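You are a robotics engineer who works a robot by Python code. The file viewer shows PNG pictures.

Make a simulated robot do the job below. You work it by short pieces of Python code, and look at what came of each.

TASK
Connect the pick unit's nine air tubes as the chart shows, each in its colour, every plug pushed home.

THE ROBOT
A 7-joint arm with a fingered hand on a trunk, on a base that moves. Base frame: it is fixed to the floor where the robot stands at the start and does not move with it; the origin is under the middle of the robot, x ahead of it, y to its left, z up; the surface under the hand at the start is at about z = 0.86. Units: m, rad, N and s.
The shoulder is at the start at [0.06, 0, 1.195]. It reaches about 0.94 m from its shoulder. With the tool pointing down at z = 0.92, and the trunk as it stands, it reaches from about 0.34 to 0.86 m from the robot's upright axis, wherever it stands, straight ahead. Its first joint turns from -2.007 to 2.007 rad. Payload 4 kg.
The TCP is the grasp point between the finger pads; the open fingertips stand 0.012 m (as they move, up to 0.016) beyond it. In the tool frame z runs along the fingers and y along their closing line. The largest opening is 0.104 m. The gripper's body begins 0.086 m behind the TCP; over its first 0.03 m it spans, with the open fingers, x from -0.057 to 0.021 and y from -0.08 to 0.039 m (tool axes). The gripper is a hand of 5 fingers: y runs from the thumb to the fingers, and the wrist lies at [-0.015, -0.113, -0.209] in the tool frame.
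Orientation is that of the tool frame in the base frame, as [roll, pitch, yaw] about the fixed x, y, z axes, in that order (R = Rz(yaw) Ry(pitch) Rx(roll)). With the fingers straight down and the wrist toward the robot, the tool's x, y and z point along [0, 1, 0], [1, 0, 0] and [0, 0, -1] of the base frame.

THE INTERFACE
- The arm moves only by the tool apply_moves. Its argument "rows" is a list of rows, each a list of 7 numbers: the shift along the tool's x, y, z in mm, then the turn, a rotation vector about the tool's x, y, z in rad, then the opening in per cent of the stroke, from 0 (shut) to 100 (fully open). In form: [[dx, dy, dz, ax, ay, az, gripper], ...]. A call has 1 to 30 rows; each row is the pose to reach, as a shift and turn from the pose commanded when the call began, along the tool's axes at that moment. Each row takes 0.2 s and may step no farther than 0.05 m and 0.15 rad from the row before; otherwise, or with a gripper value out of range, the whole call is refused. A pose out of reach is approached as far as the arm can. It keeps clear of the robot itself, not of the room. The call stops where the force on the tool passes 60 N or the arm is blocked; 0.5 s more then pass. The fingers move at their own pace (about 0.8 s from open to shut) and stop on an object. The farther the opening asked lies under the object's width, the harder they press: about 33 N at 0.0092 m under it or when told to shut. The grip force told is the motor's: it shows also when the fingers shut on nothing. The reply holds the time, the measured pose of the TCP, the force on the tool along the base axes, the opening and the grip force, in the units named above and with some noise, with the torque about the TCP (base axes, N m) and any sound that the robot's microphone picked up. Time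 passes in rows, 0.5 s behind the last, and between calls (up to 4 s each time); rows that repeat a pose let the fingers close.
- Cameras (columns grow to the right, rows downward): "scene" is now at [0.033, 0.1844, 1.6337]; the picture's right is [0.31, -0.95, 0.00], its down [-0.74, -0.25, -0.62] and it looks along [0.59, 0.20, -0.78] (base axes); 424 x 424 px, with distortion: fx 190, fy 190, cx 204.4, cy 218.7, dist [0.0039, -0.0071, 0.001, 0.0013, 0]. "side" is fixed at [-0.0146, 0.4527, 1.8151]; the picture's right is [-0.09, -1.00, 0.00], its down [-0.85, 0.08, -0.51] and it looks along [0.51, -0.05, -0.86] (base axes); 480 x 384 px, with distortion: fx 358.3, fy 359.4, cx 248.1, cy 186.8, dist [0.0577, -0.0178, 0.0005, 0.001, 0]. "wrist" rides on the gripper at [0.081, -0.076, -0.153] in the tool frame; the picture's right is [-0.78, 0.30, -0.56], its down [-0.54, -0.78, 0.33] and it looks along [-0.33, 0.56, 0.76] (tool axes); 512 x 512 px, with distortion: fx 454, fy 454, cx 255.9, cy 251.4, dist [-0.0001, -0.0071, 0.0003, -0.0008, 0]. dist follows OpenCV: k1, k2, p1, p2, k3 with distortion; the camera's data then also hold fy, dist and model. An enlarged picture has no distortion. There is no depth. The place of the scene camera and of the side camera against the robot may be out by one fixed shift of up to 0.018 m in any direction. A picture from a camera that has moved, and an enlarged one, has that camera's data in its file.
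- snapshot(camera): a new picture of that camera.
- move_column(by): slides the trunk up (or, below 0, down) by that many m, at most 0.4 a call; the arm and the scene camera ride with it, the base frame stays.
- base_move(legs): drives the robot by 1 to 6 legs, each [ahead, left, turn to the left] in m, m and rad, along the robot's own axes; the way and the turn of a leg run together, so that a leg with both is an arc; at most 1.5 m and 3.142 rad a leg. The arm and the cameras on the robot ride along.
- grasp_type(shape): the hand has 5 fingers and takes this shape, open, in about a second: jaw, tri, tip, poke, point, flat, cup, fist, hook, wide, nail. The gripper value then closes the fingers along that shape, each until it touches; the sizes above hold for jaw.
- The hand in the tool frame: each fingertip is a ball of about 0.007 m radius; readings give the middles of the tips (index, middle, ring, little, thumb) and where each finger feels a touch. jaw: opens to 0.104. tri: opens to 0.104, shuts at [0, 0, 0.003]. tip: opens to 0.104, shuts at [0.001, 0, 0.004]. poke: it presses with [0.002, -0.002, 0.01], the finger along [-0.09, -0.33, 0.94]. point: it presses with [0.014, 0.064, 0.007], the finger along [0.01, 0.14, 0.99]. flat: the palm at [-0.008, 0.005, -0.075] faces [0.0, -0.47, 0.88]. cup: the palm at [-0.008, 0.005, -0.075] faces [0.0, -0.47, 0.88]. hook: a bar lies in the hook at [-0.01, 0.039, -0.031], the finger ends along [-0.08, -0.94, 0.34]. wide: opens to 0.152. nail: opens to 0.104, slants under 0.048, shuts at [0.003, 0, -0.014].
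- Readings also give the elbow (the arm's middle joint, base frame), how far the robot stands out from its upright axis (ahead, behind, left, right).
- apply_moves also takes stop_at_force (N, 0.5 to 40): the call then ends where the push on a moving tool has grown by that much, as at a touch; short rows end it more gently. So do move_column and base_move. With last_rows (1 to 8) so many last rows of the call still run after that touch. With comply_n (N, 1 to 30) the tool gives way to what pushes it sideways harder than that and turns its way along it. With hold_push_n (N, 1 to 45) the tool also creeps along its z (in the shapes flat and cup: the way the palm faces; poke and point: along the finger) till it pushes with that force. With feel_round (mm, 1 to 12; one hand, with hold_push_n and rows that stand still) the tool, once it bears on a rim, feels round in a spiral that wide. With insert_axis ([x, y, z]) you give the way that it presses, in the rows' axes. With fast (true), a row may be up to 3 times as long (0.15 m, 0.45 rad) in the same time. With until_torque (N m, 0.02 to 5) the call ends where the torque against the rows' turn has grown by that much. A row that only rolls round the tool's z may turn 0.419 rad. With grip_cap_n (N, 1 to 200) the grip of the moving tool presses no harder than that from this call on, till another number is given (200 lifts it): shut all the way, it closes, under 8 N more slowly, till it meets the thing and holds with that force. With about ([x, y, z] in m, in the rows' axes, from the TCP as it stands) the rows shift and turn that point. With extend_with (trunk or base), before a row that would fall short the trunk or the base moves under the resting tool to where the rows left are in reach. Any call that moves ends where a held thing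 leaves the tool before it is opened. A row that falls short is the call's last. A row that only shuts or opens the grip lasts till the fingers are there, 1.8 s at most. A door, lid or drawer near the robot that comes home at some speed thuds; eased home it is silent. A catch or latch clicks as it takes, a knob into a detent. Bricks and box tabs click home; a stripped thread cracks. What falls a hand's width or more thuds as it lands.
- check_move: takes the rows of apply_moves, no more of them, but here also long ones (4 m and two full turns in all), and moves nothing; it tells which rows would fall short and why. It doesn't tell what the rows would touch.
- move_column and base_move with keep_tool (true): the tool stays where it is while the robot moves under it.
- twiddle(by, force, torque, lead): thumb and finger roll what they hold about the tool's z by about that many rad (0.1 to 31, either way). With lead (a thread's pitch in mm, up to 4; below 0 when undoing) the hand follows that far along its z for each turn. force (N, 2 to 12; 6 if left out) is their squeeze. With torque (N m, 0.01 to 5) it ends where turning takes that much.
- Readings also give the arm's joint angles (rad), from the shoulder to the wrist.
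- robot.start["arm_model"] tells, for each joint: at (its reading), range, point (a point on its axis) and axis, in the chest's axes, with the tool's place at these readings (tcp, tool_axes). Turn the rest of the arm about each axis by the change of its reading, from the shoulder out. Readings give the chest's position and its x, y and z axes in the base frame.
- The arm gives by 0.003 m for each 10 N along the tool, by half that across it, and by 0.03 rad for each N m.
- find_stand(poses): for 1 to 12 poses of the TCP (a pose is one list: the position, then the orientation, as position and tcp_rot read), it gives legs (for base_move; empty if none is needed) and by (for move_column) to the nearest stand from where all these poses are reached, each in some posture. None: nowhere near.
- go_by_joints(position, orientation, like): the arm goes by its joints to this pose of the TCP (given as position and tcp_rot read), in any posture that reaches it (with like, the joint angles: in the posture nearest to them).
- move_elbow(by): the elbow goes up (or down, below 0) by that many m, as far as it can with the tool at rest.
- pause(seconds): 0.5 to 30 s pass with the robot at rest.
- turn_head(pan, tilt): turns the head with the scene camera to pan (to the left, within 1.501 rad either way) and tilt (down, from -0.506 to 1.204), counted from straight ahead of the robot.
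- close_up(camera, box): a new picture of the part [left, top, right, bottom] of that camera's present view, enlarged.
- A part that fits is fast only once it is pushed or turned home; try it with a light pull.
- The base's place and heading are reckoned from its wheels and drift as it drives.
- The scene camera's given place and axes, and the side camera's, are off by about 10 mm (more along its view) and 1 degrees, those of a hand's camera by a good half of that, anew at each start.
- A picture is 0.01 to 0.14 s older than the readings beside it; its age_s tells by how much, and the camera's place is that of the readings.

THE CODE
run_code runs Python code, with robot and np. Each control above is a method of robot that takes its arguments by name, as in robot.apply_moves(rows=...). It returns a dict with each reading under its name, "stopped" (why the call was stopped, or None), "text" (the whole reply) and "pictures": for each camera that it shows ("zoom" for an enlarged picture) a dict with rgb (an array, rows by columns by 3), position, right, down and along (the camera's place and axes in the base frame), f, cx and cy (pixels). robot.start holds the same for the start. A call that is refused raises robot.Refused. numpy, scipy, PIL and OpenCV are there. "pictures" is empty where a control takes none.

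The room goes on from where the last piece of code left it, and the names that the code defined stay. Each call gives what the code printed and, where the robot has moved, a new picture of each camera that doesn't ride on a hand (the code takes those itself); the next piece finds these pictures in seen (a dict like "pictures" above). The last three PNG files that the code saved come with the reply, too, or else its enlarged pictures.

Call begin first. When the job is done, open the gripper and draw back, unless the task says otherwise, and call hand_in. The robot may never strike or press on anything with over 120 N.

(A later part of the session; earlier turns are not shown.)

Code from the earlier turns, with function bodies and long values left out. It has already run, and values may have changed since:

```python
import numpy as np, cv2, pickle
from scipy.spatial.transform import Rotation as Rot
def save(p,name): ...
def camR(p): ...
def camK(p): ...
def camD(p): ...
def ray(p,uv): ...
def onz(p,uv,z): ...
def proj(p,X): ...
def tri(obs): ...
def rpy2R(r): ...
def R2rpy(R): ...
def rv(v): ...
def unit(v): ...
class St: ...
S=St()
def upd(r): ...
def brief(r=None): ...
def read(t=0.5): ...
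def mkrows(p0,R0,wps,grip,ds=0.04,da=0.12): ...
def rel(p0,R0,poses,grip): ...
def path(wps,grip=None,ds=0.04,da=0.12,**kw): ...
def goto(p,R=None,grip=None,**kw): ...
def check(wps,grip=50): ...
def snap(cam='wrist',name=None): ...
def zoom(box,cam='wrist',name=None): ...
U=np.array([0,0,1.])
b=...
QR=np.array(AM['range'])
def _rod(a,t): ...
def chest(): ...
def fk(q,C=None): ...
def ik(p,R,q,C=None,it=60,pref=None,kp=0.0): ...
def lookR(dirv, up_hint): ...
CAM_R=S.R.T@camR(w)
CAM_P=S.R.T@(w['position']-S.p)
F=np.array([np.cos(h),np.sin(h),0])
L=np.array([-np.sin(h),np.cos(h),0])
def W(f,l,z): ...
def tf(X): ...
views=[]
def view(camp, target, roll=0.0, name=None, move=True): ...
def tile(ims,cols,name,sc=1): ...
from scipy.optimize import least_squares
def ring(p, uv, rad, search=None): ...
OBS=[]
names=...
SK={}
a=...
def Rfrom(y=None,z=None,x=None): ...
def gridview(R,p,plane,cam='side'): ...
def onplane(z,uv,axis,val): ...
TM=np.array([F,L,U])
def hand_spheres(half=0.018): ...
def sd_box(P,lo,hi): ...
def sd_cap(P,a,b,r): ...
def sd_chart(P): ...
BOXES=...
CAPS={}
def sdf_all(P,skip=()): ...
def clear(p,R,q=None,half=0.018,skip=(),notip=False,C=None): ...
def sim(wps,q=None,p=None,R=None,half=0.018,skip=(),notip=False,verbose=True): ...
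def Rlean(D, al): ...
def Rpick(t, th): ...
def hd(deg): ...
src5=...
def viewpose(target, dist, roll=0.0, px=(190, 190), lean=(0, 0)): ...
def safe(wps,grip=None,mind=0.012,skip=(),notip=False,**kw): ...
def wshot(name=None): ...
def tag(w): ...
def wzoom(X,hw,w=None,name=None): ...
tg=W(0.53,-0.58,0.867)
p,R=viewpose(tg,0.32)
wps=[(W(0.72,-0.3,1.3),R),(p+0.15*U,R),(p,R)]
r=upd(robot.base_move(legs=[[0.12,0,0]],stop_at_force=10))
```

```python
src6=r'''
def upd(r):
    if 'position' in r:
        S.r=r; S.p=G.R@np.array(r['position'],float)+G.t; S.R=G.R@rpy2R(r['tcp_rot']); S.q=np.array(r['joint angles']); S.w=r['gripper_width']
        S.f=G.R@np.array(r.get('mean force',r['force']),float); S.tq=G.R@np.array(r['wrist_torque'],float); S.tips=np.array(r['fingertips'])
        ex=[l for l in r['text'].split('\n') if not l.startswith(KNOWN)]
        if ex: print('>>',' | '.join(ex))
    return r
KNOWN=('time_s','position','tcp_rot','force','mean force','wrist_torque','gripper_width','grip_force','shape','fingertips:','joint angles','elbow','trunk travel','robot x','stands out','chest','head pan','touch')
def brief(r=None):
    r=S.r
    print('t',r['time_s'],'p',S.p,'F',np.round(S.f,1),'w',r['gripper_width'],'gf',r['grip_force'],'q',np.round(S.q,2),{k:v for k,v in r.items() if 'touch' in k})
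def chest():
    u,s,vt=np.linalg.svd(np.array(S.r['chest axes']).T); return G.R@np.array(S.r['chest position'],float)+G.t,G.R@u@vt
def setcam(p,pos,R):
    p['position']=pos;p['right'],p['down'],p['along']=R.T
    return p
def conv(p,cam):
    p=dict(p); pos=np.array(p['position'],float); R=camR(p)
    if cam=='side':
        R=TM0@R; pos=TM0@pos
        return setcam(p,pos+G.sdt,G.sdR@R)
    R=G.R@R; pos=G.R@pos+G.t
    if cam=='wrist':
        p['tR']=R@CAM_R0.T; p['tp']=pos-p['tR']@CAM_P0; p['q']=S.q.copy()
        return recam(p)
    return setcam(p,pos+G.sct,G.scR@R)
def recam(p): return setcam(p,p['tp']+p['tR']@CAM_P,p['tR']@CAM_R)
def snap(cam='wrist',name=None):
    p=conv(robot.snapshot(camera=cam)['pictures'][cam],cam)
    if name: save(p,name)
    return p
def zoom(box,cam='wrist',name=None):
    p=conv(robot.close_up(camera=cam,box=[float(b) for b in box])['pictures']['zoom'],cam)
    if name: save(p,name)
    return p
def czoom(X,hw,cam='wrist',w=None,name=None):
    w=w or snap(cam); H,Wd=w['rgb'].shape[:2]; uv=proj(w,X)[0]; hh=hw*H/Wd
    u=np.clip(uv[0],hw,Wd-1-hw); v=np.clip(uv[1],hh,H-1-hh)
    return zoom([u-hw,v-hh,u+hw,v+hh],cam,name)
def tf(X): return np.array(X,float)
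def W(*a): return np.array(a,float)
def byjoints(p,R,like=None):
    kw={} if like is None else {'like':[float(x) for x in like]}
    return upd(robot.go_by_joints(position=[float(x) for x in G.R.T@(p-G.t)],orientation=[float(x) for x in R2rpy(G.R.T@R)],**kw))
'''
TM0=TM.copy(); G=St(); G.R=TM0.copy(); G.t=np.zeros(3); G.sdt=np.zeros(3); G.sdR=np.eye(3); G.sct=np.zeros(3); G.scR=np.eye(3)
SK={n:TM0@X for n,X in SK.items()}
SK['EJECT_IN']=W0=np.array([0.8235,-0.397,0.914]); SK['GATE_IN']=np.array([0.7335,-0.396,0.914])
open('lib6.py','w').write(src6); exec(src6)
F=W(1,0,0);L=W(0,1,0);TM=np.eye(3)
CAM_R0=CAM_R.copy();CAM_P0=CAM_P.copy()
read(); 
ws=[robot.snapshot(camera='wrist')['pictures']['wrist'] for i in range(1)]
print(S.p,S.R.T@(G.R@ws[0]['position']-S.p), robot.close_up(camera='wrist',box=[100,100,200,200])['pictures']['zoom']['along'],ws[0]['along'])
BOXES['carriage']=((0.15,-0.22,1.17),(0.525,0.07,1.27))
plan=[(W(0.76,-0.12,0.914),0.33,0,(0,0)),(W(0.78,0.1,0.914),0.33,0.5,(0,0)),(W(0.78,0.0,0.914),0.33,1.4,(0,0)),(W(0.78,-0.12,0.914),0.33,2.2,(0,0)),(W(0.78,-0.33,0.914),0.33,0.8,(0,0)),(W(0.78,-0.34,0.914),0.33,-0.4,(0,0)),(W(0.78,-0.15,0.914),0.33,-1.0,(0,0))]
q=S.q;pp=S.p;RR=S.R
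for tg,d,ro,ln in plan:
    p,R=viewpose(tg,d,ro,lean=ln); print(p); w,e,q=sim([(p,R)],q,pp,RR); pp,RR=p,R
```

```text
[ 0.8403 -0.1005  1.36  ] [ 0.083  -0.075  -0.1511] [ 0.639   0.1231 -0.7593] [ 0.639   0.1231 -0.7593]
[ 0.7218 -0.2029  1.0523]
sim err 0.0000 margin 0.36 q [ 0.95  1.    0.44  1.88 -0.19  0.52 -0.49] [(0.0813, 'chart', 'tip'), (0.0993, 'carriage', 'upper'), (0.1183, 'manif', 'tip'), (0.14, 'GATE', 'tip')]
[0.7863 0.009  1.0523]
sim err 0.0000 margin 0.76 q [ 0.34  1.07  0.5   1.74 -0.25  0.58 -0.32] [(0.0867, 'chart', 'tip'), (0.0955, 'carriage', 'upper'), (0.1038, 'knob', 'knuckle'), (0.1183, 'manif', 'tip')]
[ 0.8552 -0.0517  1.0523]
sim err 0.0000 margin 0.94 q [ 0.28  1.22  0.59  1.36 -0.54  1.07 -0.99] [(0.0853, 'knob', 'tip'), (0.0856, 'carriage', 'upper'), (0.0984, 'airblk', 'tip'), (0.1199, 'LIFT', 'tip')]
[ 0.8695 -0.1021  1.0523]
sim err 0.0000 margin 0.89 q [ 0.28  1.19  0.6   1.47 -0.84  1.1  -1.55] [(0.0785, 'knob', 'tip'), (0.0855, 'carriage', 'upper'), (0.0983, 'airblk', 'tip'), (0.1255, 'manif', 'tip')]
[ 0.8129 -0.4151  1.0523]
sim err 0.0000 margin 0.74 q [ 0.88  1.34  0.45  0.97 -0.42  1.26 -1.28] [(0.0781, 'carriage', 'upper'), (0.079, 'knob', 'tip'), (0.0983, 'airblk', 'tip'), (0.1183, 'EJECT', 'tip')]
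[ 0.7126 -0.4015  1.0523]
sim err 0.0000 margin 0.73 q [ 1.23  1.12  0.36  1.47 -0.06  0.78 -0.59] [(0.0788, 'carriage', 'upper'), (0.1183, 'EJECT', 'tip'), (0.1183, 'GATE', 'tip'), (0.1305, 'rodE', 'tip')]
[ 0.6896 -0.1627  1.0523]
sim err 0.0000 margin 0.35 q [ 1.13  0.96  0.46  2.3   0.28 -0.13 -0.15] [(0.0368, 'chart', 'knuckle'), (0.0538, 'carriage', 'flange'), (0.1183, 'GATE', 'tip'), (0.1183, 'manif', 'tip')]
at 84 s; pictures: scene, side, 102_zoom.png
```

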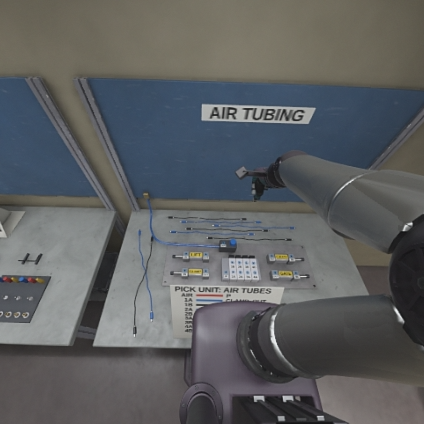

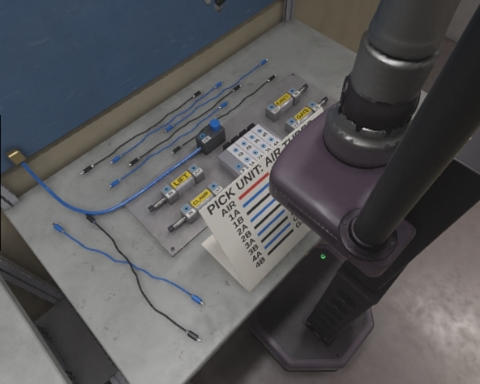

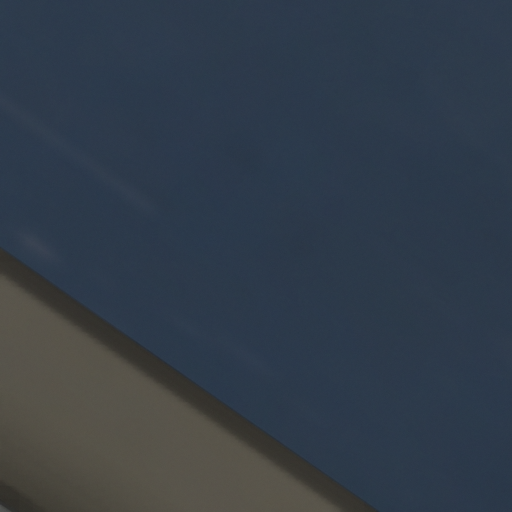

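```python
for i in range(3):
    read(); w=robot.snapshot(camera='wrist')['pictures']['wrist']
    print(S.p,S.R.T@(G.R@w['position']-S.p),Rot.from_matrix(CAM_R0.T@S.R.T@G.R@camR(w)).as_rotvec(),fk(S.q)[0]-S.p)
CV=[]
def shot():
    read(); w=snap(); w['rp']=S.p.copy(); w['rR']=S.R.copy(); return w
for tg,d,ro,ln in plan[:6]:
    p,R=viewpose(tg,d,ro,lean=ln); safe([(p,R)],grip=30); w=shot(); CV.append(w)
    print(S.p-p,S.R.T@(w['tp']-S.p),Rot.from_matrix(S.R.T@w['tR']).as_rotvec(),fk(S.q)[0]-S.p,np.round(S.q,2))
tile(CV,3,'a.png',0.7)
```

```text
[ 0.8402 -0.1006  1.36  ] [ 0.083  -0.0748 -0.1511] [ 0.0019 -0.0022  0.0016] [ 0.0004  0.0003 -0.    ]
[ 0.8402 -0.1006  1.36  ] [ 0.0831 -0.0749 -0.1511] [ 0.002  -0.0022  0.0015] [ 0.0004  0.0003 -0.    ]
[ 0.8402 -0.1005  1.36  ] [ 0.0829 -0.0749 -0.1511] [ 0.0019 -0.0023  0.0015] [ 0.0003  0.0002 -0.    ]
>> joints allow a turn about the tool's z of: [3.84, -2.793]
[-0.0025 -0.0026 -0.0036] [ 0.0018  0.0005 -0.0011] [ 0.0008  0.0009 -0.0003] [ 0.0008  0.0002 -0.0013] [ 0.95  1.01  0.43  1.88 -0.17  0.51 -0.51]
>> joints allow a turn about the tool's z of: [2.967, -2.094]
WARN pos err 0.0097
[0.0038 0.0095 0.0004] [-0.0007  0.0007  0.0004] [-0.      0.0018 -0.0021] [ 0.0016 -0.0002 -0.0003] [ 0.31  1.06  0.5   1.73 -0.24  0.58 -0.31]
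>> joints allow a turn about the tool's z of: [4.014, -1.396]
[ 0.0008 -0.0062  0.0016] [ 0.0013 -0.001   0.0003] [-0.0011  0.0018 -0.0017] [-0.0014 -0.0017  0.0003] [ 0.3   1.21  0.59  1.37 -0.54  1.07 -1.  ]
>> joints allow a turn about the tool's z of: [1.047, -1.92]
[-0.0001  0.0018 -0.0005] [ 0.0009 -0.0023 -0.    ] [-0.0022  0.0044 -0.0001] [-0.0007 -0.0025  0.0015] [ 0.28  1.18  0.59  1.48 -0.82  1.09 -1.55]
>> joints allow a turn about the tool's z of: [3.665, -0.698]
[-0.0018 -0.001  -0.0027] [ 0.0006 -0.0007  0.0008] [-0.0002 -0.0006 -0.0006] [-0.0001 -0.001   0.    ] [ 0.88  1.33  0.44  0.98 -0.4   1.26 -1.28]
>> joints allow a turn about the tool's z of: [2.793, -1.571]
[-0.0001 -0.0004  0.0028] [0.0015 0.0003 0.0004] [ 0.0018 -0.0014 -0.0019] [-0.0001  0.0005 -0.0013] [ 1.22  1.11  0.36  1.48 -0.05  0.78 -0.59]
at 103 s; pictures: scene, side, a.png
```

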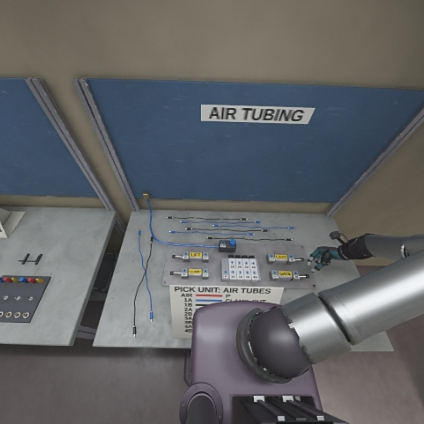

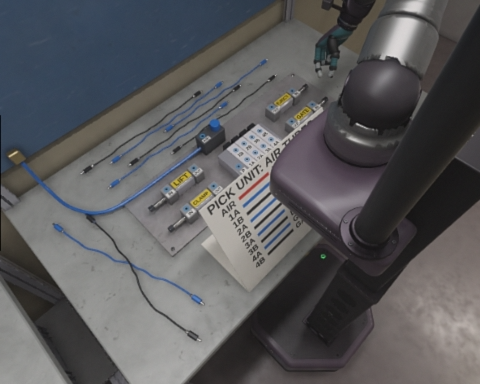

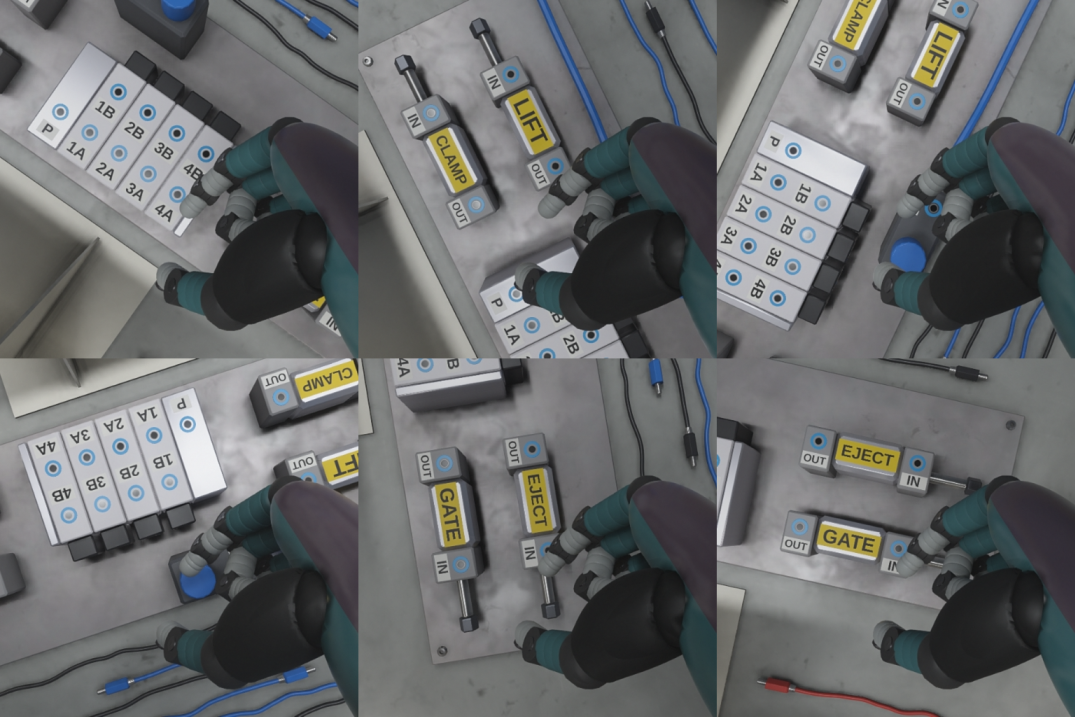

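```python
KNOWN=KNOWN+('joints allow',)
def findsock(w,names_=None,search=0.008):
    o={}
    for n in (names_ or names):
        Xc=(SK[n]-w['position'])@camR(w)
        if Xc[2]<0.05: continue
        uv=proj(w,SK[n])[0]; rad=0.0082*w['f']/Xc[2]
        if not(0<uv[0]<w['rgb'].shape[1] and 0<uv[1]<w['rgb'].shape[0]): continue
        r=ring(w,uv,rad,search*w['f']/Xc[2])
        if r is not None: o[n]=r[0]; o.setdefault('_r',[]).append(r[1]*Xc[2]/w['f'])
    return o
for w in CV:
    w['obs']=findsock(w); rr=w['obs'].pop('_r'); print(len(w['obs']),np.mean(rr),np.mean([uv-proj(w,SK[n])[0] for n,uv in w['obs'].items()],axis=0))
# old views (previous base stand)
OV=[]
for i,w in enumerate(views):
    w2_=dict(w); R=TM0@camR(w); pos=TM0@w['position']; w2_['rR']=TM0@w['tR']; w2_['rp']=TM0@w['tp']
    w2_['tR']=R@CAM_R0.T; w2_['tp']=pos-w2_['tR']@CAM_P0; recam(w2_); w2_['obs']={n:uv for j,n,uv in OBS if j==i}; OV.append(w2_)
def BA(vs,old,kp,kR,sig_p=0.001,sig_r=0.002):
    nv=len(vs)+len(old)
    def unpack(x):
        cR=CAM_R0@rv(x[:3]); cP=CAM_P0+x[3:6]; d=x[6:10]; X=dict(zip(names,x[10:64].reshape(-1,3))); e=x[64:].reshape(-1,6); return cR,cP,d,X,e
    def res(x):
        cR,cP,d,X,e=unpack(x); o=[]
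        for i,w in enumerate(vs+old):
            p,R=w[kp],w[kR]
            if i>=len(vs): Rz=rv([0,0,d[2]]); p=Rz@(p-W(0.78,-0.1,0))+W(0.78,-0.1,0)+[d[0],d[1],d[3]]; R=Rz@R
            p=p+e[i,:3]*sig_p; R=rv(e[i,3:]*sig_r)@R
            c=setcam(dict(w),p+R@cP,R@cR); ns=list(w['obs'])
            o.append((proj(c,[X[n] for n in ns])-np.array([w['obs'][n] for n in ns])).ravel()/0.25)
        o.append(e.ravel()); o.append(d/np.array([0.005,0.005,0.01,0.001]))
        zz=np.array([X[n][2] for n in names[1:]]); o.append((zz-zz.mean())/0.0003)
        return np.concatenate(o)
    x0=np.r_[np.zeros(10),np.array([SK[n] for n in names]).ravel(),np.zeros(6*nv)]
    s=least_squares(res,x0,x_scale=np.r_[np.ones(64)*0.001,np.ones(6*nv)],loss='soft_l1',f_scale=2)
    cR,cP,d,X,e=unpack(s.x)
    print('cost',s.cost,'mount',s.x[:6],'d',d,'e rms',np.sqrt((e**2).mean(0)))
    return cR,cP,X,e
A1=BA(CV,OV,'tp','tR'); A2=BA(CV,OV,'rp','rR')
for n in names: print(n,A1[2][n],A2[2][n])
```

```text
9 0.008791669056627503 [ 2.9853 -0.5232]
5 0.00876723331758945 [2.8949 2.0348]
12 0.008867633501093696 [-0.1656  0.6663]
10 0.008833766196357822 [ 1.066  -0.4709]
3 0.00872767521523823 [1.5133 3.2411]
4 0.00889047930155678 [3.9683 0.6949]
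cost 7.152220021629809 mount [-0.0071  0.0091  0.      0.0042  0.0013  0.0028] d [0.0007 0.     0.0005 0.    ] e rms [0.3881 0.2793 0.4832 0.2554 0.1901 0.2314]
cost 7.697675769198465 mount [-0.0058  0.008  -0.0025  0.0065 -0.0021 -0.0001] d [-0.0001 -0.0007  0.0018 -0.    ] e rms [0.4038 0.3856 0.3864 0.1689 0.187  0.3404]
AIR [ 0.8848 -0.04    0.9326] [ 0.8836 -0.0397  0.937 ]
P [ 0.7327 -0.0477  0.9124] [ 0.7316 -0.0477  0.9167]
1A [ 0.7324 -0.0836  0.9123] [ 0.7314 -0.0837  0.9167]
2A [ 0.7321 -0.1197  0.9123] [ 0.7312 -0.1197  0.9166]
3A [ 0.7318 -0.1557  0.9123] [ 0.731  -0.1557  0.9166]
4A [ 0.7315 -0.1917  0.9122] [ 0.7308 -0.1917  0.9165]
1B [ 0.7824 -0.0841  0.9123] [ 0.7814 -0.084   0.9167]
2B [ 0.7821 -0.1201  0.9123] [ 0.7812 -0.12    0.9166]
3B [ 0.7818 -0.1561  0.9123] [ 0.781  -0.156   0.9166]
4B [ 0.7815 -0.1921  0.9123] [ 0.7808 -0.192   0.9165]
LIFT_IN [0.8275 0.1553 0.9123] [0.8258 0.1556 0.9166]
LIFT_OUT [0.8266 0.0514 0.9122] [0.8252 0.0516 0.9165]
CLAMP_IN [0.7376 0.156  0.9123] [0.7359 0.1561 0.9165]
CLAMP_OUT [0.7367 0.0522 0.9121] [0.7352 0.0522 0.9164]
EJECT_IN [ 0.8228 -0.3981  0.9123] [ 0.8224 -0.3981  0.9166]
EJECT_OUT [ 0.8236 -0.2944  0.9122] [ 0.8231 -0.2941  0.9165]
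GATE_IN [ 0.733  -0.3974  0.9123] [ 0.7326 -0.3974  0.9165]
GATE_OUT [ 0.7338 -0.2937  0.9122] [ 0.7332 -0.2935  0.9165]
at 103 s; pictures: none, as the robot has not moved
```

```python
CAM_R,CAM_P,SK=A1[0],A1[1],A1[2]
def al(d): return np.radians(d)
plan=[(W(0.76,-0.16,1.02),Rlean(hd(-45),al(45))),(W(0.78,-0.1,1.02),Rlean(hd(10),al(45))),(W(0.78,-0.02,1.02),Rlean(hd(70),al(45))),(W(0.8,-0.02,1.02),Rlean(hd(70),al(0))),(W(0.82,-0.15,1.02),Rlean(hd(10),al(0))),(W(0.80,-0.25,1.02),Rlean(hd(-40),al(0))),(W(0.76,-0.36,1.02),Rlean(hd(-90),al(40)))]
q=S.q;pp=S.p;RR=S.R
for p,R in plan:
    w,e,q=sim([(p,R)],q,pp,RR); pp,RR=p,R
```

```text
sim err 0.0000 margin 0.68 q [ 1.17  1.51  0.73  1.5  -0.11  0.98 -1.2 ] [(0.0662, 'carriage', 'upper'), (0.0962, 'manif', 'tip'), (0.0996, 'chart', 'tip'), (0.1071, 'EJECT', 'knuckle')]
sim err 0.0000 margin 0.49 q [ 0.61  1.58  0.76  1.14 -0.38  1.51 -1.42] [(0.0607, 'carriage', 'upper'), (0.0625, 'knob', 'knuckle'), (0.0801, 'airblk', 'knuckle'), (0.0962, 'manif', 'tip')]
sim err 0.0000 margin 0.26 q [ 0.08  1.58  0.75  1.12 -0.75  1.74 -1.76] [(0.0604, 'carriage', 'upper'), (0.0629, 'knob', 'knuckle'), (0.0803, 'airblk', 'knuckle'), (0.0962, 'manif', 'tip')]
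sim err 0.0000 margin 0.32 q [ 0.56  1.49  0.97  1.49 -0.8   1.3  -2.2 ] [(0.063, 'carriage', 'upper'), (0.0846, 'knob', 'tip'), (0.0856, 'airblk', 'tip'), (0.0958, 'manif', 'tip')]
sim err 0.0000 margin 0.73 q [ 1.04  1.44  0.93  1.58 -0.6   0.91 -1.8 ] [(0.0678, 'carriage', 'upper'), (0.0694, 'knob', 'tip'), (0.0835, 'airblk', 'tip'), (0.095, 'manif', 'tip')]
sim err 0.0000 margin 0.60 q [ 1.36  1.34  0.82  1.78 -0.47  0.41 -1.44] [(0.0714, 'carriage', 'upper'), (0.0719, 'chart', 'cam'), (0.0796, 'knob', 'tip'), (0.0891, 'airblk', 'tip')]
sim err 0.0000 margin 0.31 q [ 1.64  1.53  0.8   1.44 -0.05  0.75 -1.07] [(0.0651, 'carriage', 'upper'), (0.0758, 'chart', 'cam'), (0.0953, 'GATE', 'tip'), (0.0963, 'EJECT', 'tip')]
at 103 s; pictures: none, as the robot has not moved
```

```python
for p,R in plan:
    safe([(p,R)],grip=30); w=shot(); CV.append(w)
    w['obs']=findsock(w); w['obs'].pop('_r',None)
    print(len(w['obs']),S.p-p,S.R.T@(w['tp']-S.p),np.round(S.q,2))
tile(CV[6:],4,'a.png',0.6)
CV=[w for w in CV if len(w['obs'])>1]
A1=BA(CV,OV,'tp','tR'); A2=BA(CV,OV,'rp','rR')
for n in ['AIR','P','4B','LIFT_IN','GATE_IN']: print(n,A1[2][n],A2[2][n])
```

```text
8 [ 0.0004  0.0009 -0.0022] [ 0.0017 -0.0008 -0.0003] [ 1.18  1.51  0.74  1.5  -0.12  0.97 -1.2 ]
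6 [ 0.0012 -0.0005  0.0023] [-0.     -0.0028  0.0011] [ 0.62  1.57  0.76  1.16 -0.38  1.52 -1.42]
8 [-0.0009  0.0003 -0.0015] [ 0.0002 -0.0015  0.0009] [ 0.09  1.54  0.74  1.17 -0.73  1.74 -1.76]
3 [ 0.001  -0.0004  0.0004] [0.0017 0.     0.0001] [ 0.56  1.46  0.97  1.51 -0.77  1.31 -2.2 ]
12 [-0.0016 -0.0004  0.001 ] [ 0.0023 -0.0009  0.0009] [ 1.05  1.4   0.92  1.62 -0.56  0.9  -1.82]
6 [ 0.0009  0.0007 -0.0008] [ 0.0013 -0.0001  0.002 ] [ 1.35  1.3   0.81  1.79 -0.4   0.43 -1.48]
3 [-0.0011  0.0008 -0.0002] [ 0.0005 -0.0005  0.0002] [ 1.64  1.48  0.78  1.47  0.01  0.75 -1.1 ]
cost 15.039305926831537 mount [-0.0072  0.0098 -0.0019  0.005   0.0004  0.0015] d [0.0003 0.0002 0.0006 0.    ] e rms [0.4179 0.4858 0.4916 0.3239 0.2023 0.3221]
cost 16.213755822645474 mount [-0.0066  0.0078 -0.0027  0.0062 -0.0006  0.0012] d [ 0.0002 -0.0005  0.0013 -0.    ] e rms [0.5378 0.396  0.4555 0.3361 0.1889 0.413 ]
AIR [ 0.8845 -0.0395  0.9344] [ 0.8838 -0.0395  0.9357]
P [ 0.7325 -0.0475  0.9142] [ 0.7321 -0.0475  0.9156]
4B [ 0.7816 -0.1919  0.9139] [ 0.7811 -0.1916  0.9154]
LIFT_IN [0.8268 0.1557 0.9138] [0.8261 0.1554 0.9152]
GATE_IN [ 0.7334 -0.3973  0.9139] [ 0.7328 -0.3968  0.9153]
at 125 s; pictures: scene, side, a.png
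```

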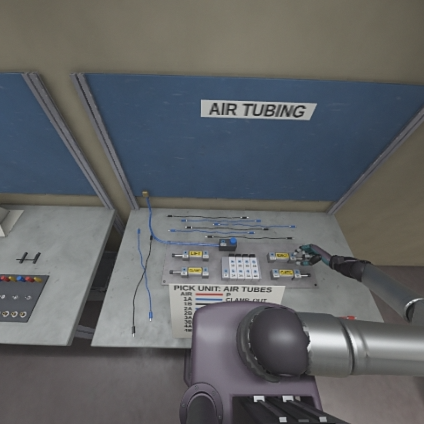

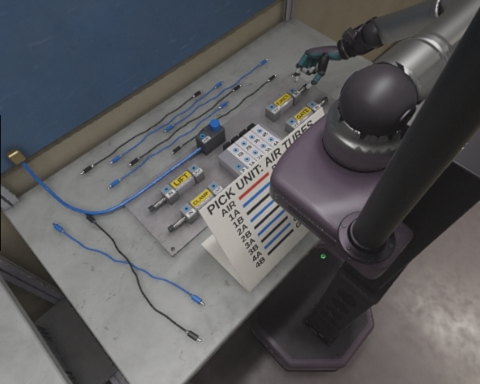

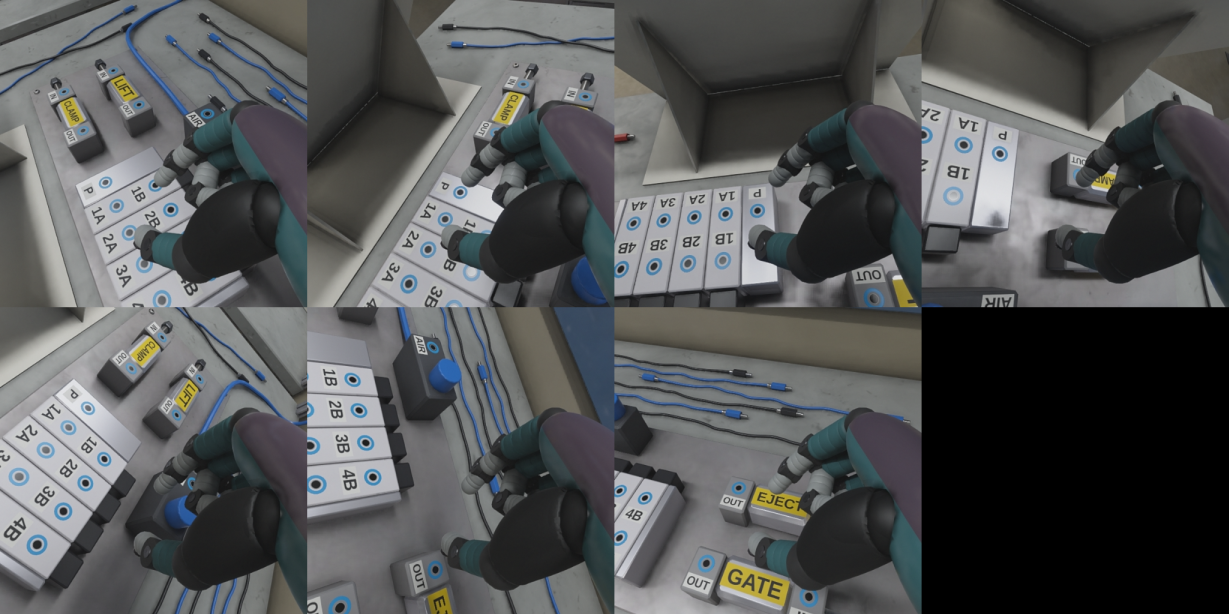

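```python
allv=CV+OV
cp=np.mean([w['rR'].T@(w['tp']+w['tR']@CAM_P0-w['rp']) for w in allv],axis=0)
cr=Rot.from_matrix([w['rR'].T@w['tR']@CAM_R0 for w in allv]).mean().as_matrix()
for w in allv:
    pos=w['tp']+w['tR']@CAM_P0; Rc=w['tR']@CAM_R0; w['tR']=Rc@cr.T; w['tp']=pos-w['tR']@cp
CAM_P0,CAM_R0=cp,cr; print(cp)
A1=BA(CV,OV,'tp','tR'); CAM_R,CAM_P,SK=A1[0],A1[1],A1[2]
for n in names: print(n,SK[n])
pickle.dump((CAM_P0,CAM_R0,CAM_P,CAM_R,SK,TM0),open('cal.pkl','wb'))
safe([(W(0.74,-0.42,1.1),Rlean(hd(-90),al(10)))])
r=upd(robot.move_elbow(by=0.15)); brief()
tg=W(0.53,-0.58,0.867)
p,R=viewpose(tg,0.30,-0.3)
safe([(p+0.05*U,R),(p,R)]); a=shot(); brief()
b=czoom(tg,70,w=a); tile([a,b],2,'a.png'); RV=[b]
```

```text
[ 0.0811 -0.0763 -0.1528]
cost 15.041411021356362 mount [-0.0072  0.0098 -0.0019  0.005   0.0004  0.0015] d [0.0003 0.0002 0.0006 0.    ] e rms [0.4181 0.4861 0.4914 0.324  0.2021 0.3221]
AIR [ 0.8845 -0.0395  0.9344]
P [ 0.7325 -0.0475  0.9142]
1A [ 0.7323 -0.0835  0.914 ]
2A [ 0.732  -0.1195  0.914 ]
3A [ 0.7318 -0.1555  0.9139]
4A [ 0.7315 -0.1915  0.9138]
1B [ 0.7823 -0.0838  0.914 ]
2B [ 0.7821 -0.1198  0.914 ]
3B [ 0.7818 -0.1558  0.9139]
4B [ 0.7816 -0.1919  0.9139]
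LIFT_IN [0.8268 0.1557 0.9138]
LIFT_OUT [0.8261 0.0518 0.9137]
CLAMP_IN [0.7369 0.1562 0.9138]
CLAMP_OUT [0.7362 0.0524 0.9136]
EJECT_IN [ 0.8232 -0.3979  0.9139]
EJECT_OUT [ 0.8237 -0.2941  0.9137]
GATE_IN [ 0.7334 -0.3973  0.9139]
GATE_OUT [ 0.7339 -0.2936  0.9137]
>> out of reach, approached as far as the arm can: row 1
t 128.2 p [ 0.7383 -0.4223  1.101 ] F [ 0.4 -0.6 -0.7] w 0.03 gf 0.0 q [ 1.14  0.86  0.05  1.76  1.12  0.69 -2.01] {}
t 131.4 p [ 0.4709 -0.6458  0.9756] F [-0.2  0.4  0. ] w 0.03 gf 0.0 q [ 1.43  1.7  -0.41  0.33  0.57  1.48 -1.3 ] {}
at 131 s; pictures: scene, side, a.png
```

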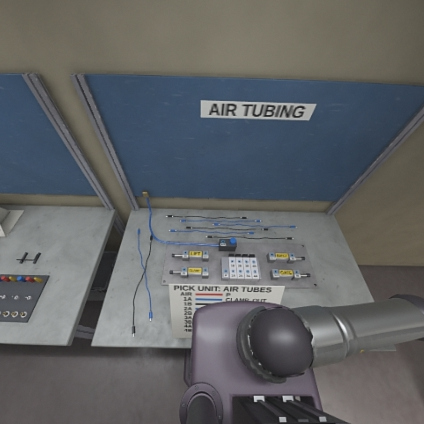

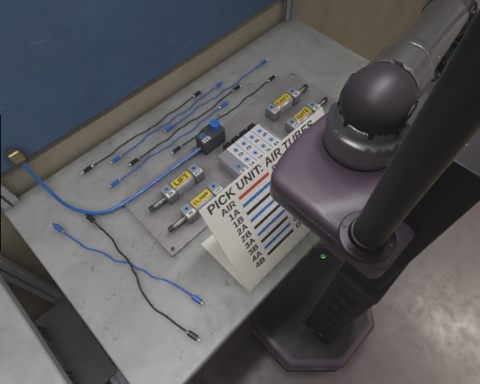

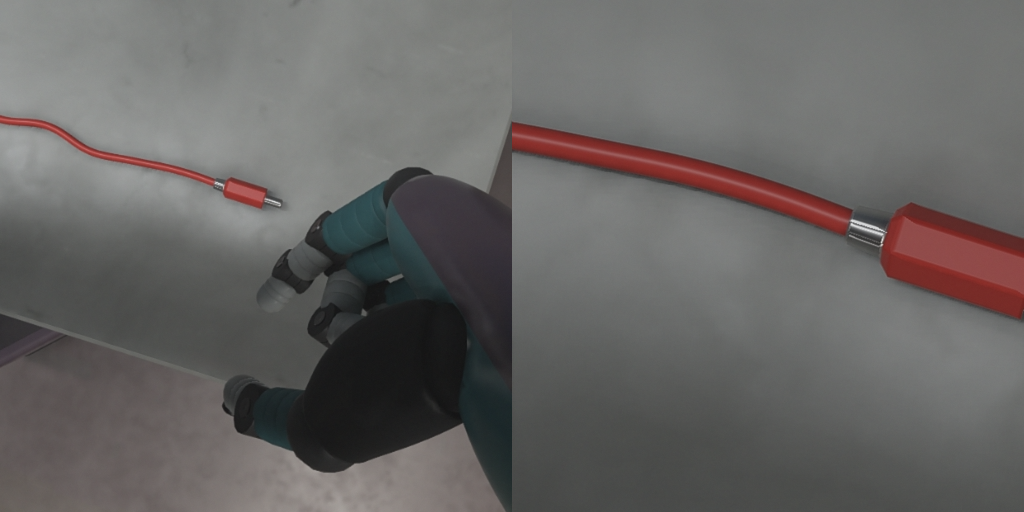

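```python
tg=onz(a,(246,194),0.867); print(tg)
b1=czoom(tg,45,w=a)
p,R=viewpose(tg,0.28,-0.3,lean=(0.2,-0.75)); sim([(p,R)])
safe([(p,R)]); a2=shot(); brief(); b2=czoom(tg,45,w=a2)
tile([b1,b2],2,'a.png')
```

```text
[ 0.539 -0.614  0.867]
sim err 0.0001 margin 0.33 q [ 1.62  1.2   0.08  1.47  0.93  0.28 -2.23] [(0.048, 'carriage', 'upper'), (0.0889, 'table', 'tip'), (0.2191, 'plate', 'idx'), (0.231, 'chart', 'upper')]
t 133.6 p [ 0.4662 -0.6141  0.9647] F [ 0.  -0.2 -0.1] w 0.03 gf 0.0 q [ 1.59  1.2   0.04  1.47  1.02  0.3  -2.3 ] {}
at 134 s; pictures: scene, side, a.png
```

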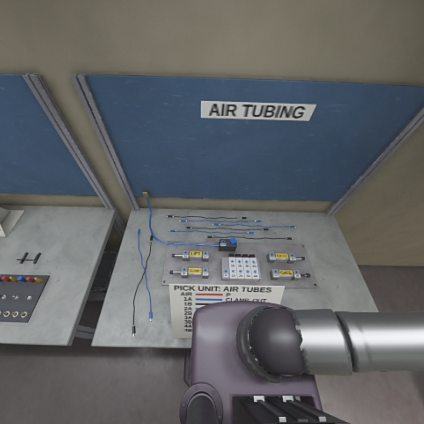

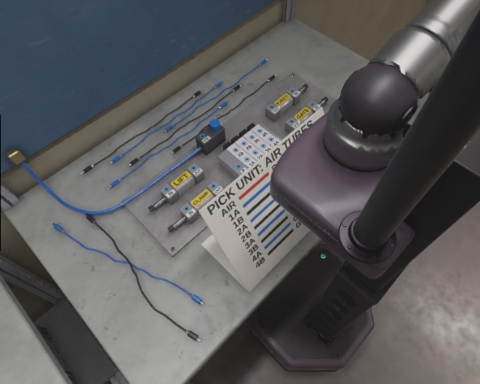

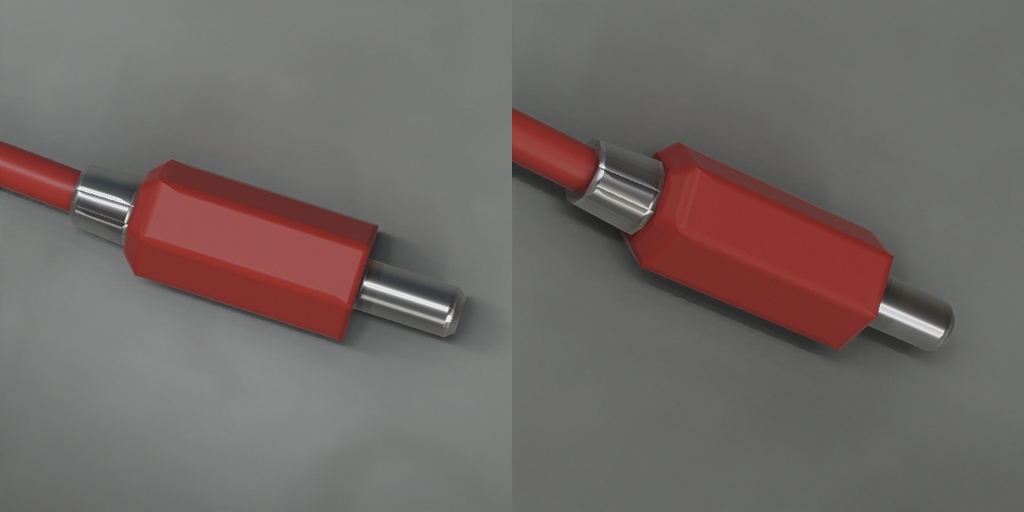

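```python
P={}
for n,u1,u2 in [('backfar',(172,160),(169,143)),('backnear',(135,275),(133,268)),('frontnear',(342,342),(326,349)),('frontfar',(378,226),(366,240)),('top front near',(352,310),(366,315)),('top front far',(372,253),(381,257)),('tip',(457,313),(432,326))]:
    X,e=tri([(b1,u1),(b2,u2)]); P[n]=X; print(n,X,np.round(e,1))
z=0.8665
g=lambda uv:onz(b1,uv,z)
print('across corners',np.linalg.norm(g((172,160))-g((135,275))),np.linalg.norm(g((378,226))-g((342,342))))
print('hex len',np.linalg.norm(g((172,160))-g((378,226))),'cone',np.linalg.norm(g((153.5,217.5))-g((133,211))),'ferrule',np.linalg.norm(g((133,211))-g((77,193))),'fd',np.linalg.norm(g((86,166))-g((69,222))))
print('spigot len',np.linalg.norm(g((360,284))-g((460,314))),'dia',np.linalg.norm(g((420,276))-g((405,324))),'tube',np.linalg.norm(g((46,159))-g((31,200))))
```

```text
backfar [ 0.5468 -0.6014  0.8659] [0.1 0.1]
backnear [ 0.5329 -0.6013  0.8661] [0.1 0.1]
frontnear [ 0.5329 -0.6262  0.865 ] [1.5 1.6]
frontfar [ 0.5461 -0.6264  0.8667] [3.4 3.6]
top front near [ 0.5363 -0.6263  0.8714] [3.2 3.4]
top front far [ 0.5431 -0.6265  0.8708] [2.8 2.9]
tip [ 0.5398 -0.6379  0.866 ] [0.9 1. ]
across corners 0.013842705568581555 0.01391576915279704
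hex len 0.02478700515344243 cone 0.002464619935186103 ferrule 0.00674142974696711 fd 0.0067063281834452496
spigot len 0.011961069312657835 dia 0.005761594805481679 tube 0.00500289743225176
at 134 s; pictures: none, as the robot has not moved
```

```python
src7=r'''
PIN=np.array([0.0,-0.0005,0.0035])
def relmove(dp,grip=None,n=None,step=0.01,hold=0,**kw):
    if grip is None: grip=S.g
    S.g=grip; dp=np.array(dp,float); n=n or max(1,int(np.ceil(np.linalg.norm(dp)/step)))
    d=S.R.T@dp*1000
    rows=[[float(x) for x in d*i/n]+[0,0,0,grip] for i in range(1,n+1)]; rows+=[rows[-1]]*hold
    r=upd(robot.apply_moves(rows=rows,**kw))
    if r['stopped']: print('STOPPED',r['stopped'])
    return r
def pinch(): return S.p+S.R@((S.tips[0]+S.tips[4])/2)
def settle(p,R,n=2,tol=0.0006):
    for i in range(n):
        if np.linalg.norm(S.p-p)<tol and np.linalg.norm(Rot.from_matrix(S.R.T@R).as_rotvec())<0.008: break
        goto(p,R)
def plugmodel():
    # along axis s (0 = front face of hex, + toward spigot)
    return [(0.012,0.0024),(0.011,0.0029),(0.0,0.0029),(0.0,0.007),(-0.025,0.007),(-0.0275,0.0045),(-0.0275,0.00335),(-0.0342,0.00335)]
def drawplug(w,f0,a,im=None,col=(255,255,0)):
    im=w['rgb'].copy() if im is None else im
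    v=unit(f0-w['position']); b=unit(np.cross(a,v))
    for sg in (1,-1):
        uv=proj(w,[f0+a*s+sg*b*r for s,r in plugmodel()]); cv2.polylines(im,[np.round(uv*8).astype(np.int32)],False,col,1,cv2.LINE_AA,3)
    uv=proj(w,[f0+a*0.012,f0-a*0.0342])
    for u in uv: cv2.circle(im,tuple(np.round(u*8).astype(int)),16,col,1,cv2.LINE_AA,3)
    return im
def drawtips(w,im=None):
    im=w['rgb'].copy() if im is None else im
    for t in S.tips[[0,4]]:
        X=w['tp']+w['tR']@t; u=proj(w,X)[0]; rr=0.007*w['f']/np.linalg.norm(X-w['position'])
        cv2.circle(im,tuple(np.round(u*8).astype(int)),int(rr*8),(0,255,0),1,cv2.LINE_AA,3)
    return im
'''
open('lib7.py','w').write(src7); exec(src7)
f0=(P['frontnear']+P['frontfar'])/2; f0[2]=0.866
t=unit((P['tip']-(P['backfar']+P['backnear'])/2)*[1,1,0]); print(f0,t)
c=f0-0.013*t; c[2]=0.867
Rp=Rpick(t,al(45)); pp=c-Rp@PIN
wps=[(pp+0.08*U,Rp),(pp+0.025*U,Rp)]
sim(wps); print(clear(pp,Rp,notip=True)[:3])
safe(wps,grip=25); settle(pp+0.025*U,Rp); a=shot(); brief()
b=czoom(pinch()-0.012*U,90,w=a)
tile([a,drawtips(b,drawplug(b,f0,t))],2,'a.png')
```

```text
[ 0.5395 -0.6263  0.866 ] [ 0.0005 -1.     -0.    ]
sim err 0.0656 margin 0.00 q [ 1.94  1.6   0.41  1.51 -1.04 -0.58 -1.25] [(0.0246, 'table', 'tip'), (0.0472, 'carriage', 'upper'), (0.1201, 'plate', 'idx'), (0.1541, 'rodG', 'idx')]
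[(0.0064, 'table', 'idx'), (0.1088, 'plate', 'idx'), (0.1498, 'rodG', 'idx')]
Traceback (most recent call last):
  File "code33", line 42, in <module>
    safe(wps,grip=25); settle(pp+0.025*U,Rp); a=shot(); brief()
    ~~~~^^^^^^^^^^^^^
RuntimeError: unsafe: err 0.0656 [(0.0246, 'table', 'tip'), (0.0472, 'carriage', 'upper'), (0.1201, 'plate', 'idx'), (0.1541, 'rodG', 'idx')] q [ 1.9351  1.5951  0.4143  1.51   -1.0418 -0.5827 -1.2463]
at 134 s; pictures: none, as the robot has not moved
```

```python
src8=r'''
def margin(q): return float(np.min(np.minimum(q-QR[:,0],QR[:,1]-q)))
def allik(p,R,n=40,seed=0,C=None):
    rng=np.random.default_rng(seed); out=[]; C=C or chest()
    wp=C[1].T@(p+R@np.array([-0.015,-0.113,-0.209])-C[0]); az=-np.arctan2(wp[1],wp[0]-0.06)
    for i in range(n):
        e=rng.uniform(-1.2,1.2)
        q0=np.array([az+0.6*e,0.9+0.3*abs(e),e,1.5,rng.uniform(-2.5,2.5),rng.choice([-1,1,1])*1.0,rng.uniform(-2.8,2.8)])
        q,er=ik(p,R,np.clip(q0,QR[:,0],QR[:,1]),C,it=50)
        if er<3e-4: out.append(q)
    return out
def qscore(q,p,R):
    return min(margin(q),0.5)+0.5*min(abs(q[5]),0.6)-0.15*abs(q[2])
def showik(p,R,k=6):
    o=sorted(allik(p,R),key=lambda q:-qscore(q,p,R))
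    for q in o[:k]: print(np.round(q,2),round(margin(q),2),tf(fk(q)[2][3]))
    return o
'''
open('lib8.py','w').write(src8); exec(src8)
o=showik(pp+0.025*U,Rp,12); print(S.q)
print(check(wps)['text'])
```

```text
[ 1.33  1.55 -0.26  1.51 -0.73 -1.06 -0.73] 0.62 [ 0.506  -0.4248  1.3904]
[ 1.32  1.55 -0.28  1.51 -0.72 -1.08 -0.71] 0.64 [ 0.5125 -0.4232  1.3886]
[ 1.38  1.54 -0.21  1.51  2.38  1.03  2.37] 0.49 [ 0.4902 -0.4281  1.3942]
[ 1.32  1.55 -0.27  1.51  2.42  1.07  2.42] 0.45 [ 0.5107 -0.4236  1.389 ]
[ 0.81  1.89 -0.87  1.51 -0.25 -1.37 -0.15] 0.64 [ 0.6543 -0.3244  1.273 ]
[1.65 1.52 0.09 1.51 2.22 0.83 2.15] 0.31 [ 0.3975 -0.4331  1.3995]
[ 0.57  2.24 -1.21  1.51  0.12 -1.39  0.27] 0.46 [ 0.6543 -0.232   1.1641]
[1.69 1.53 0.14 1.51 2.2  0.79 2.11] 0.26 [ 0.3814 -0.4316  1.3976]
[ 1.73  1.53  0.18  1.51 -0.96 -0.77 -1.06] 0.23 [ 0.37   -0.4301  1.3957]
[ 1.74  1.53  0.19  1.51 -0.96 -0.76 -1.07] 0.22 [ 0.3663 -0.4295  1.395 ]
[ 1.88  1.57  0.35  1.51 -1.02 -0.64 -1.19] 0.08 [ 0.3194 -0.4185  1.3817]
[ 1.93  1.59  0.41  1.51 -1.04 -0.59 -1.24] 0.02 [ 0.3009 -0.412   1.3739]
[ 1.59   1.203  0.037  1.471  1.018  0.302 -2.297]
every row is in reach
fingertips at the last pose, as now bent (base frame): [[0.828, -0.087, 0.89], [0.789, -0.083, 0.934], [0.79, -0.088, 0.951], [0.792, -0.092, 0.964], [0.793, -0.118, 0.892]]
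at 134 s; pictures: scene, side
```

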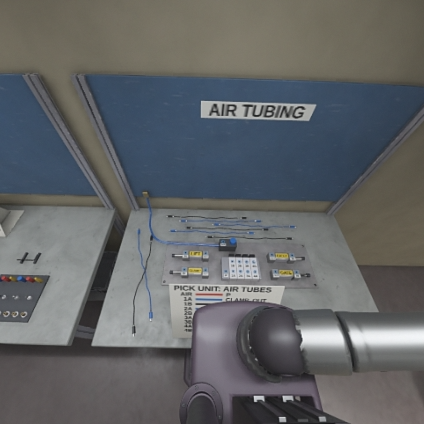

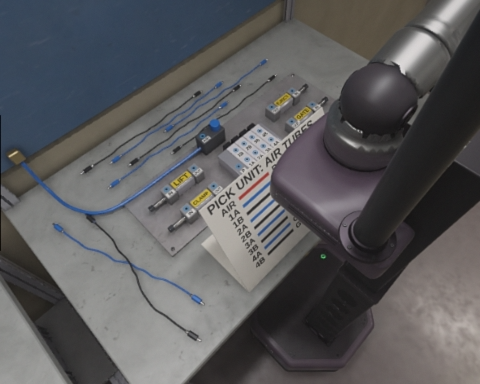

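```python
src9=r'''
def jsim(q1,q0=None,n=25,skip=(),half=0.018,verbose=True):
    q0=S.q if q0 is None else q0; worst={}; tr=[]
    for t in np.linspace(0,1,n):
        q=q0+(q1-q0)*t; p,R,_,_=fk(q); tr.append(p)
        for d,nm,m in clear(p,R,q,half,skip)[:4]:
            if d<worst.get(nm,(9,))[0]: worst[nm]=(d,nm,m)
    w=sorted(worst.values())[:4]; tr=np.array(tr)
    if verbose: print('jsim',w,'min',tr.min(0),'max',tr.max(0))
    return w,tr
def pickq(p,R,q0=None,n=40,wd=0.12):
    q0=S.q if q0 is None else q0
    o=allik(p,R,n); q,e=ik(p,R,q0,it=100)
    if e<3e-4: o.append(q)
    def sc(q):
        cl=[c for c in clear(p,R,q) if c[2] in('forearm','upper')]
        return qscore(q,p,R)-wd*np.linalg.norm(q-q0)-(10*max(0,0.04-cl[0][0]) if cl else 0)
    return max(o,key=sc) if o else None
def jgo(p,R,q=None,mind=0.025,**kw):
    q=pickq(p,R,**kw) if q is None else q
    w,tr=jsim(q,verbose=False)
    if w[0][0]<mind: raise RuntimeError('unsafe joint path %s'%w)
    r=byjoints(p,R,q)
    if r['stopped']: print('STOPPED',r['stopped'])
    if np.abs(S.q-q).max()>0.25: print('posture differs',np.round(S.q,2),np.round(q,2))
    return r
'''
open('lib9.py','w').write(src9); exec(src9)
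q=pickq(pp+0.12*U,Rp); print(q); jsim(q)
goto(S.p+0.04*U,grip=25)
jgo(pp+0.12*U,Rp,q); brief()
safe([(pp+0.025*U,Rp)]); settle(pp+0.025*U,Rp); a=shot(); brief()
b=czoom(pinch()-0.012*U,90,w=a)
tile([a,drawtips(b,drawplug(b,f0,t))],2,'a.png')
```

```text
[ 1.3966  1.2619 -0.1908  1.7295 -0.847  -0.9872 -0.7444]
jsim [(0.0717, 'carriage', 'upper'), (0.0747, 'table', 'tip'), (0.1779, 'plate', 'idx'), (0.1911, 'chart', 'cam')] min [ 0.3794 -0.6644  0.9534] max [ 0.54   -0.6108  0.9895]
t 137.7 p [ 0.5396 -0.6115  0.9896] F [-0.6 -0.3  0.3] w 0.0244 gf 0.1 q [ 1.39  1.26 -0.21  1.73 -0.85 -0.99 -0.73] {}
t 141.2 p [ 0.5395 -0.6114  0.895 ] F [-0.3 -0.   0.3] w 0.0244 gf 0.1 q [ 1.4   1.53 -0.19  1.51 -0.77 -1.02 -0.79] {}
at 141 s; pictures: scene, side, a.png
```

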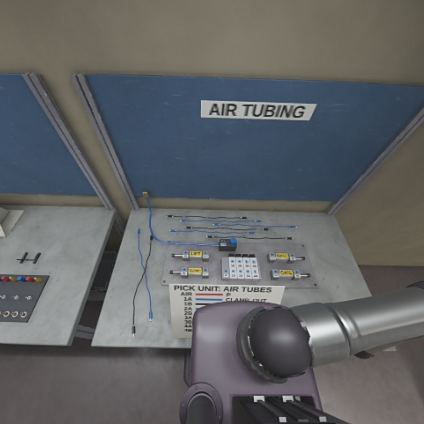

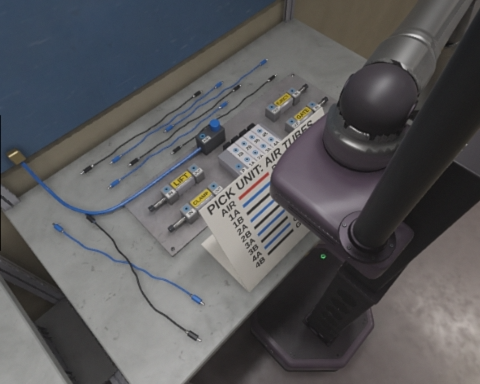

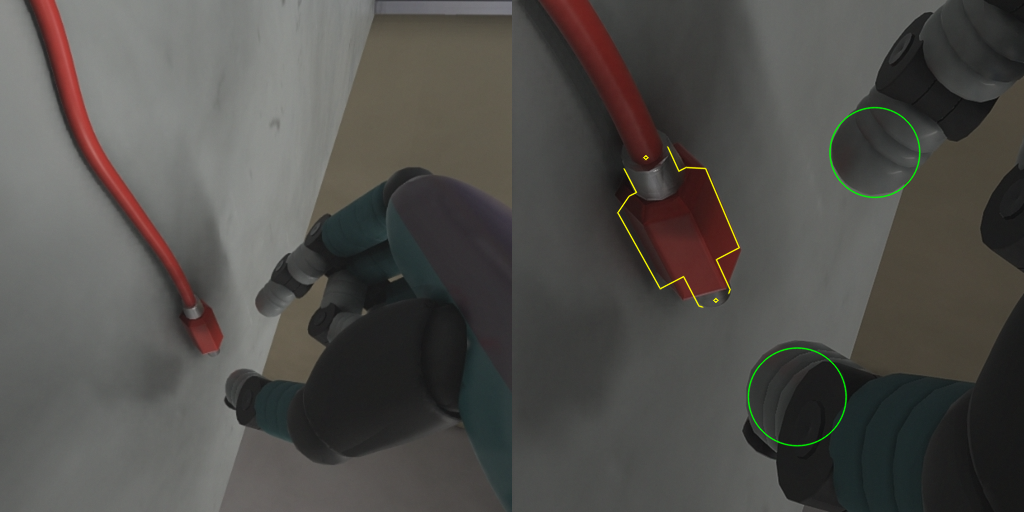

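```python
relmove(-0.019*U); brief()
r=relmove(-0.010*U,step=0.001,stop_at_force=2.5); brief(); print(pinch(),r['text'][-300:])
a0=czoom(pinch(),90); i0=drawtips(a0)
relmove(0.0005*U,n=1); brief()
r=relmove(0*U,grip=0,n=1,hold=4,grip_cap_n=15); brief(); print(pinch(),S.tips[[0,4]])
a1=czoom(pinch(),90); i1=drawtips(a1)
relmove(0.03*U,step=0.008); brief(); print(S.tips[[0,4]])
a2=czoom(pinch(),90); i2=drawtips(a2)
tile([i0,i1,i2],3,'a.png'); print(S.r['text'])
```

```text
t 142.3 p [ 0.5392 -0.6105  0.8763] F [ 0.4  0.6 -0.9] w 0.0244 gf 0.0 q [ 1.4   1.58 -0.19  1.46 -0.76 -1.02 -0.79] {}
>> stopped in row 8: the force on the tool changed by as much as was asked; the commanded pose now lies on the row's line, as far along as the tool got
STOPPED stopped in row 8: the force on the tool changed by as much as was asked; the commanded pose now lies on the row's line, as far along as the tool got
t 144.3 p [ 0.5389 -0.6126  0.8718] F [ 0.7 -0.3  0. ] w 0.0256 gf 0.1 q [ 1.4   1.6  -0.19  1.44 -0.76 -1.02 -0.79] {'touch': [[0.0032, 0.0225, 0.0118], None, None, None, [0.0036, -0.0239, 0.0119]]}
[ 0.5384 -0.6146  0.8692] osition: [0.329, 0.1803, 1.3799]
chest axes: [[0.7502, 0.6612, -0.0002], [-0.6612, 0.7502, 0.0013], [0.001, -0.0008, 1.0]]
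head pan, tilt: [0.0, 0.949]
stopped in row 8: the force on the tool changed by as much as was asked; the commanded pose now lies on the row's line, as far along as the tool got
t 144.6 p [ 0.539  -0.6126  0.8719] F [0.5 0.6 0.9] w 0.0262 gf 0.0 q [ 1.4   1.6  -0.19  1.44 -0.76 -1.02 -0.79] {'touch': [None, None, None, None, [0.0032, -0.0242, 0.0129]]}
t 146.5 p [ 0.5398 -0.6121  0.872 ] F [ 0.2 -0.1  2.4] w 0.0057 gf 15.3 q [ 1.4   1.59 -0.19  1.44 -0.76 -1.02 -0.79] {'touch': [[0.0003, 0.0062, 0.0059], None, None, None, [-0.0012, -0.0042, 0.0038]]}
[ 0.5404 -0.6135  0.8703] [[ 0.0022  0.0065  0.0029]
 [-0.0018 -0.0053  0.0015]]
>> stopped in row 4: the held thing left the tool; the commanded pose is now the measured one
STOPPED stopped in row 4: the held thing left the tool; the commanded pose is now the measured one
t 147.8 p [ 0.5378 -0.6113  0.8893] F [ 0.4 -0.3  0.5] w 0.0001 gf 13.1 q [ 1.39  1.54 -0.2   1.5  -0.77 -1.03 -0.78] {}
[[ 0.0021  0.0043  0.0038]
 [ 0.     -0.0065  0.0031]]
time_s: 147.8
position: [0.8076, -0.1034, 0.8893]
tcp_rot: [-3.133, 0.792, 2.301]
force: [0.5, 0.1, 0.5]
wrist_torque: [-0.01, 0.0, 0.0]
gripper_width: 0.0001
grip_force: 13.1
shape: tip
fingertips: [[0.0021, 0.0043, 0.0038], [-0.0082, -0.0044, -0.0463], [-0.025, -0.0076, -0.0556], [-0.0356, -0.0078, -0.0621], [0.0, -0.0065, 0.0031]]
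joint angles: [1.391, 1.545, -0.201, 1.497, -0.766, -1.026, -0.782]
elbow: [0.6468, 0.0053, 1.3897]
joints allow a turn about the tool's z of: [1.92, -2.793]
trunk travel left (down, up): [-0.961, 0.029]
robot x, y, heading: [0.3294, 0.1801, 0.722]
stands out: [0.276, 0.276, 0.276, 0.546]
chest position: [0.3292, 0.1802, 1.38]
chest axes: [[0.7502, 0.6612, -0.0003], [-0.6612, 0.7502, 0.0014], [0.0011, -0.0009, 1.0]]
head pan, tilt: [0.0, 0.949]
stopped in row 4: the held thing left the tool; the commanded pose is now the measured one
at 148 s; pictures: scene, side, a.png
```

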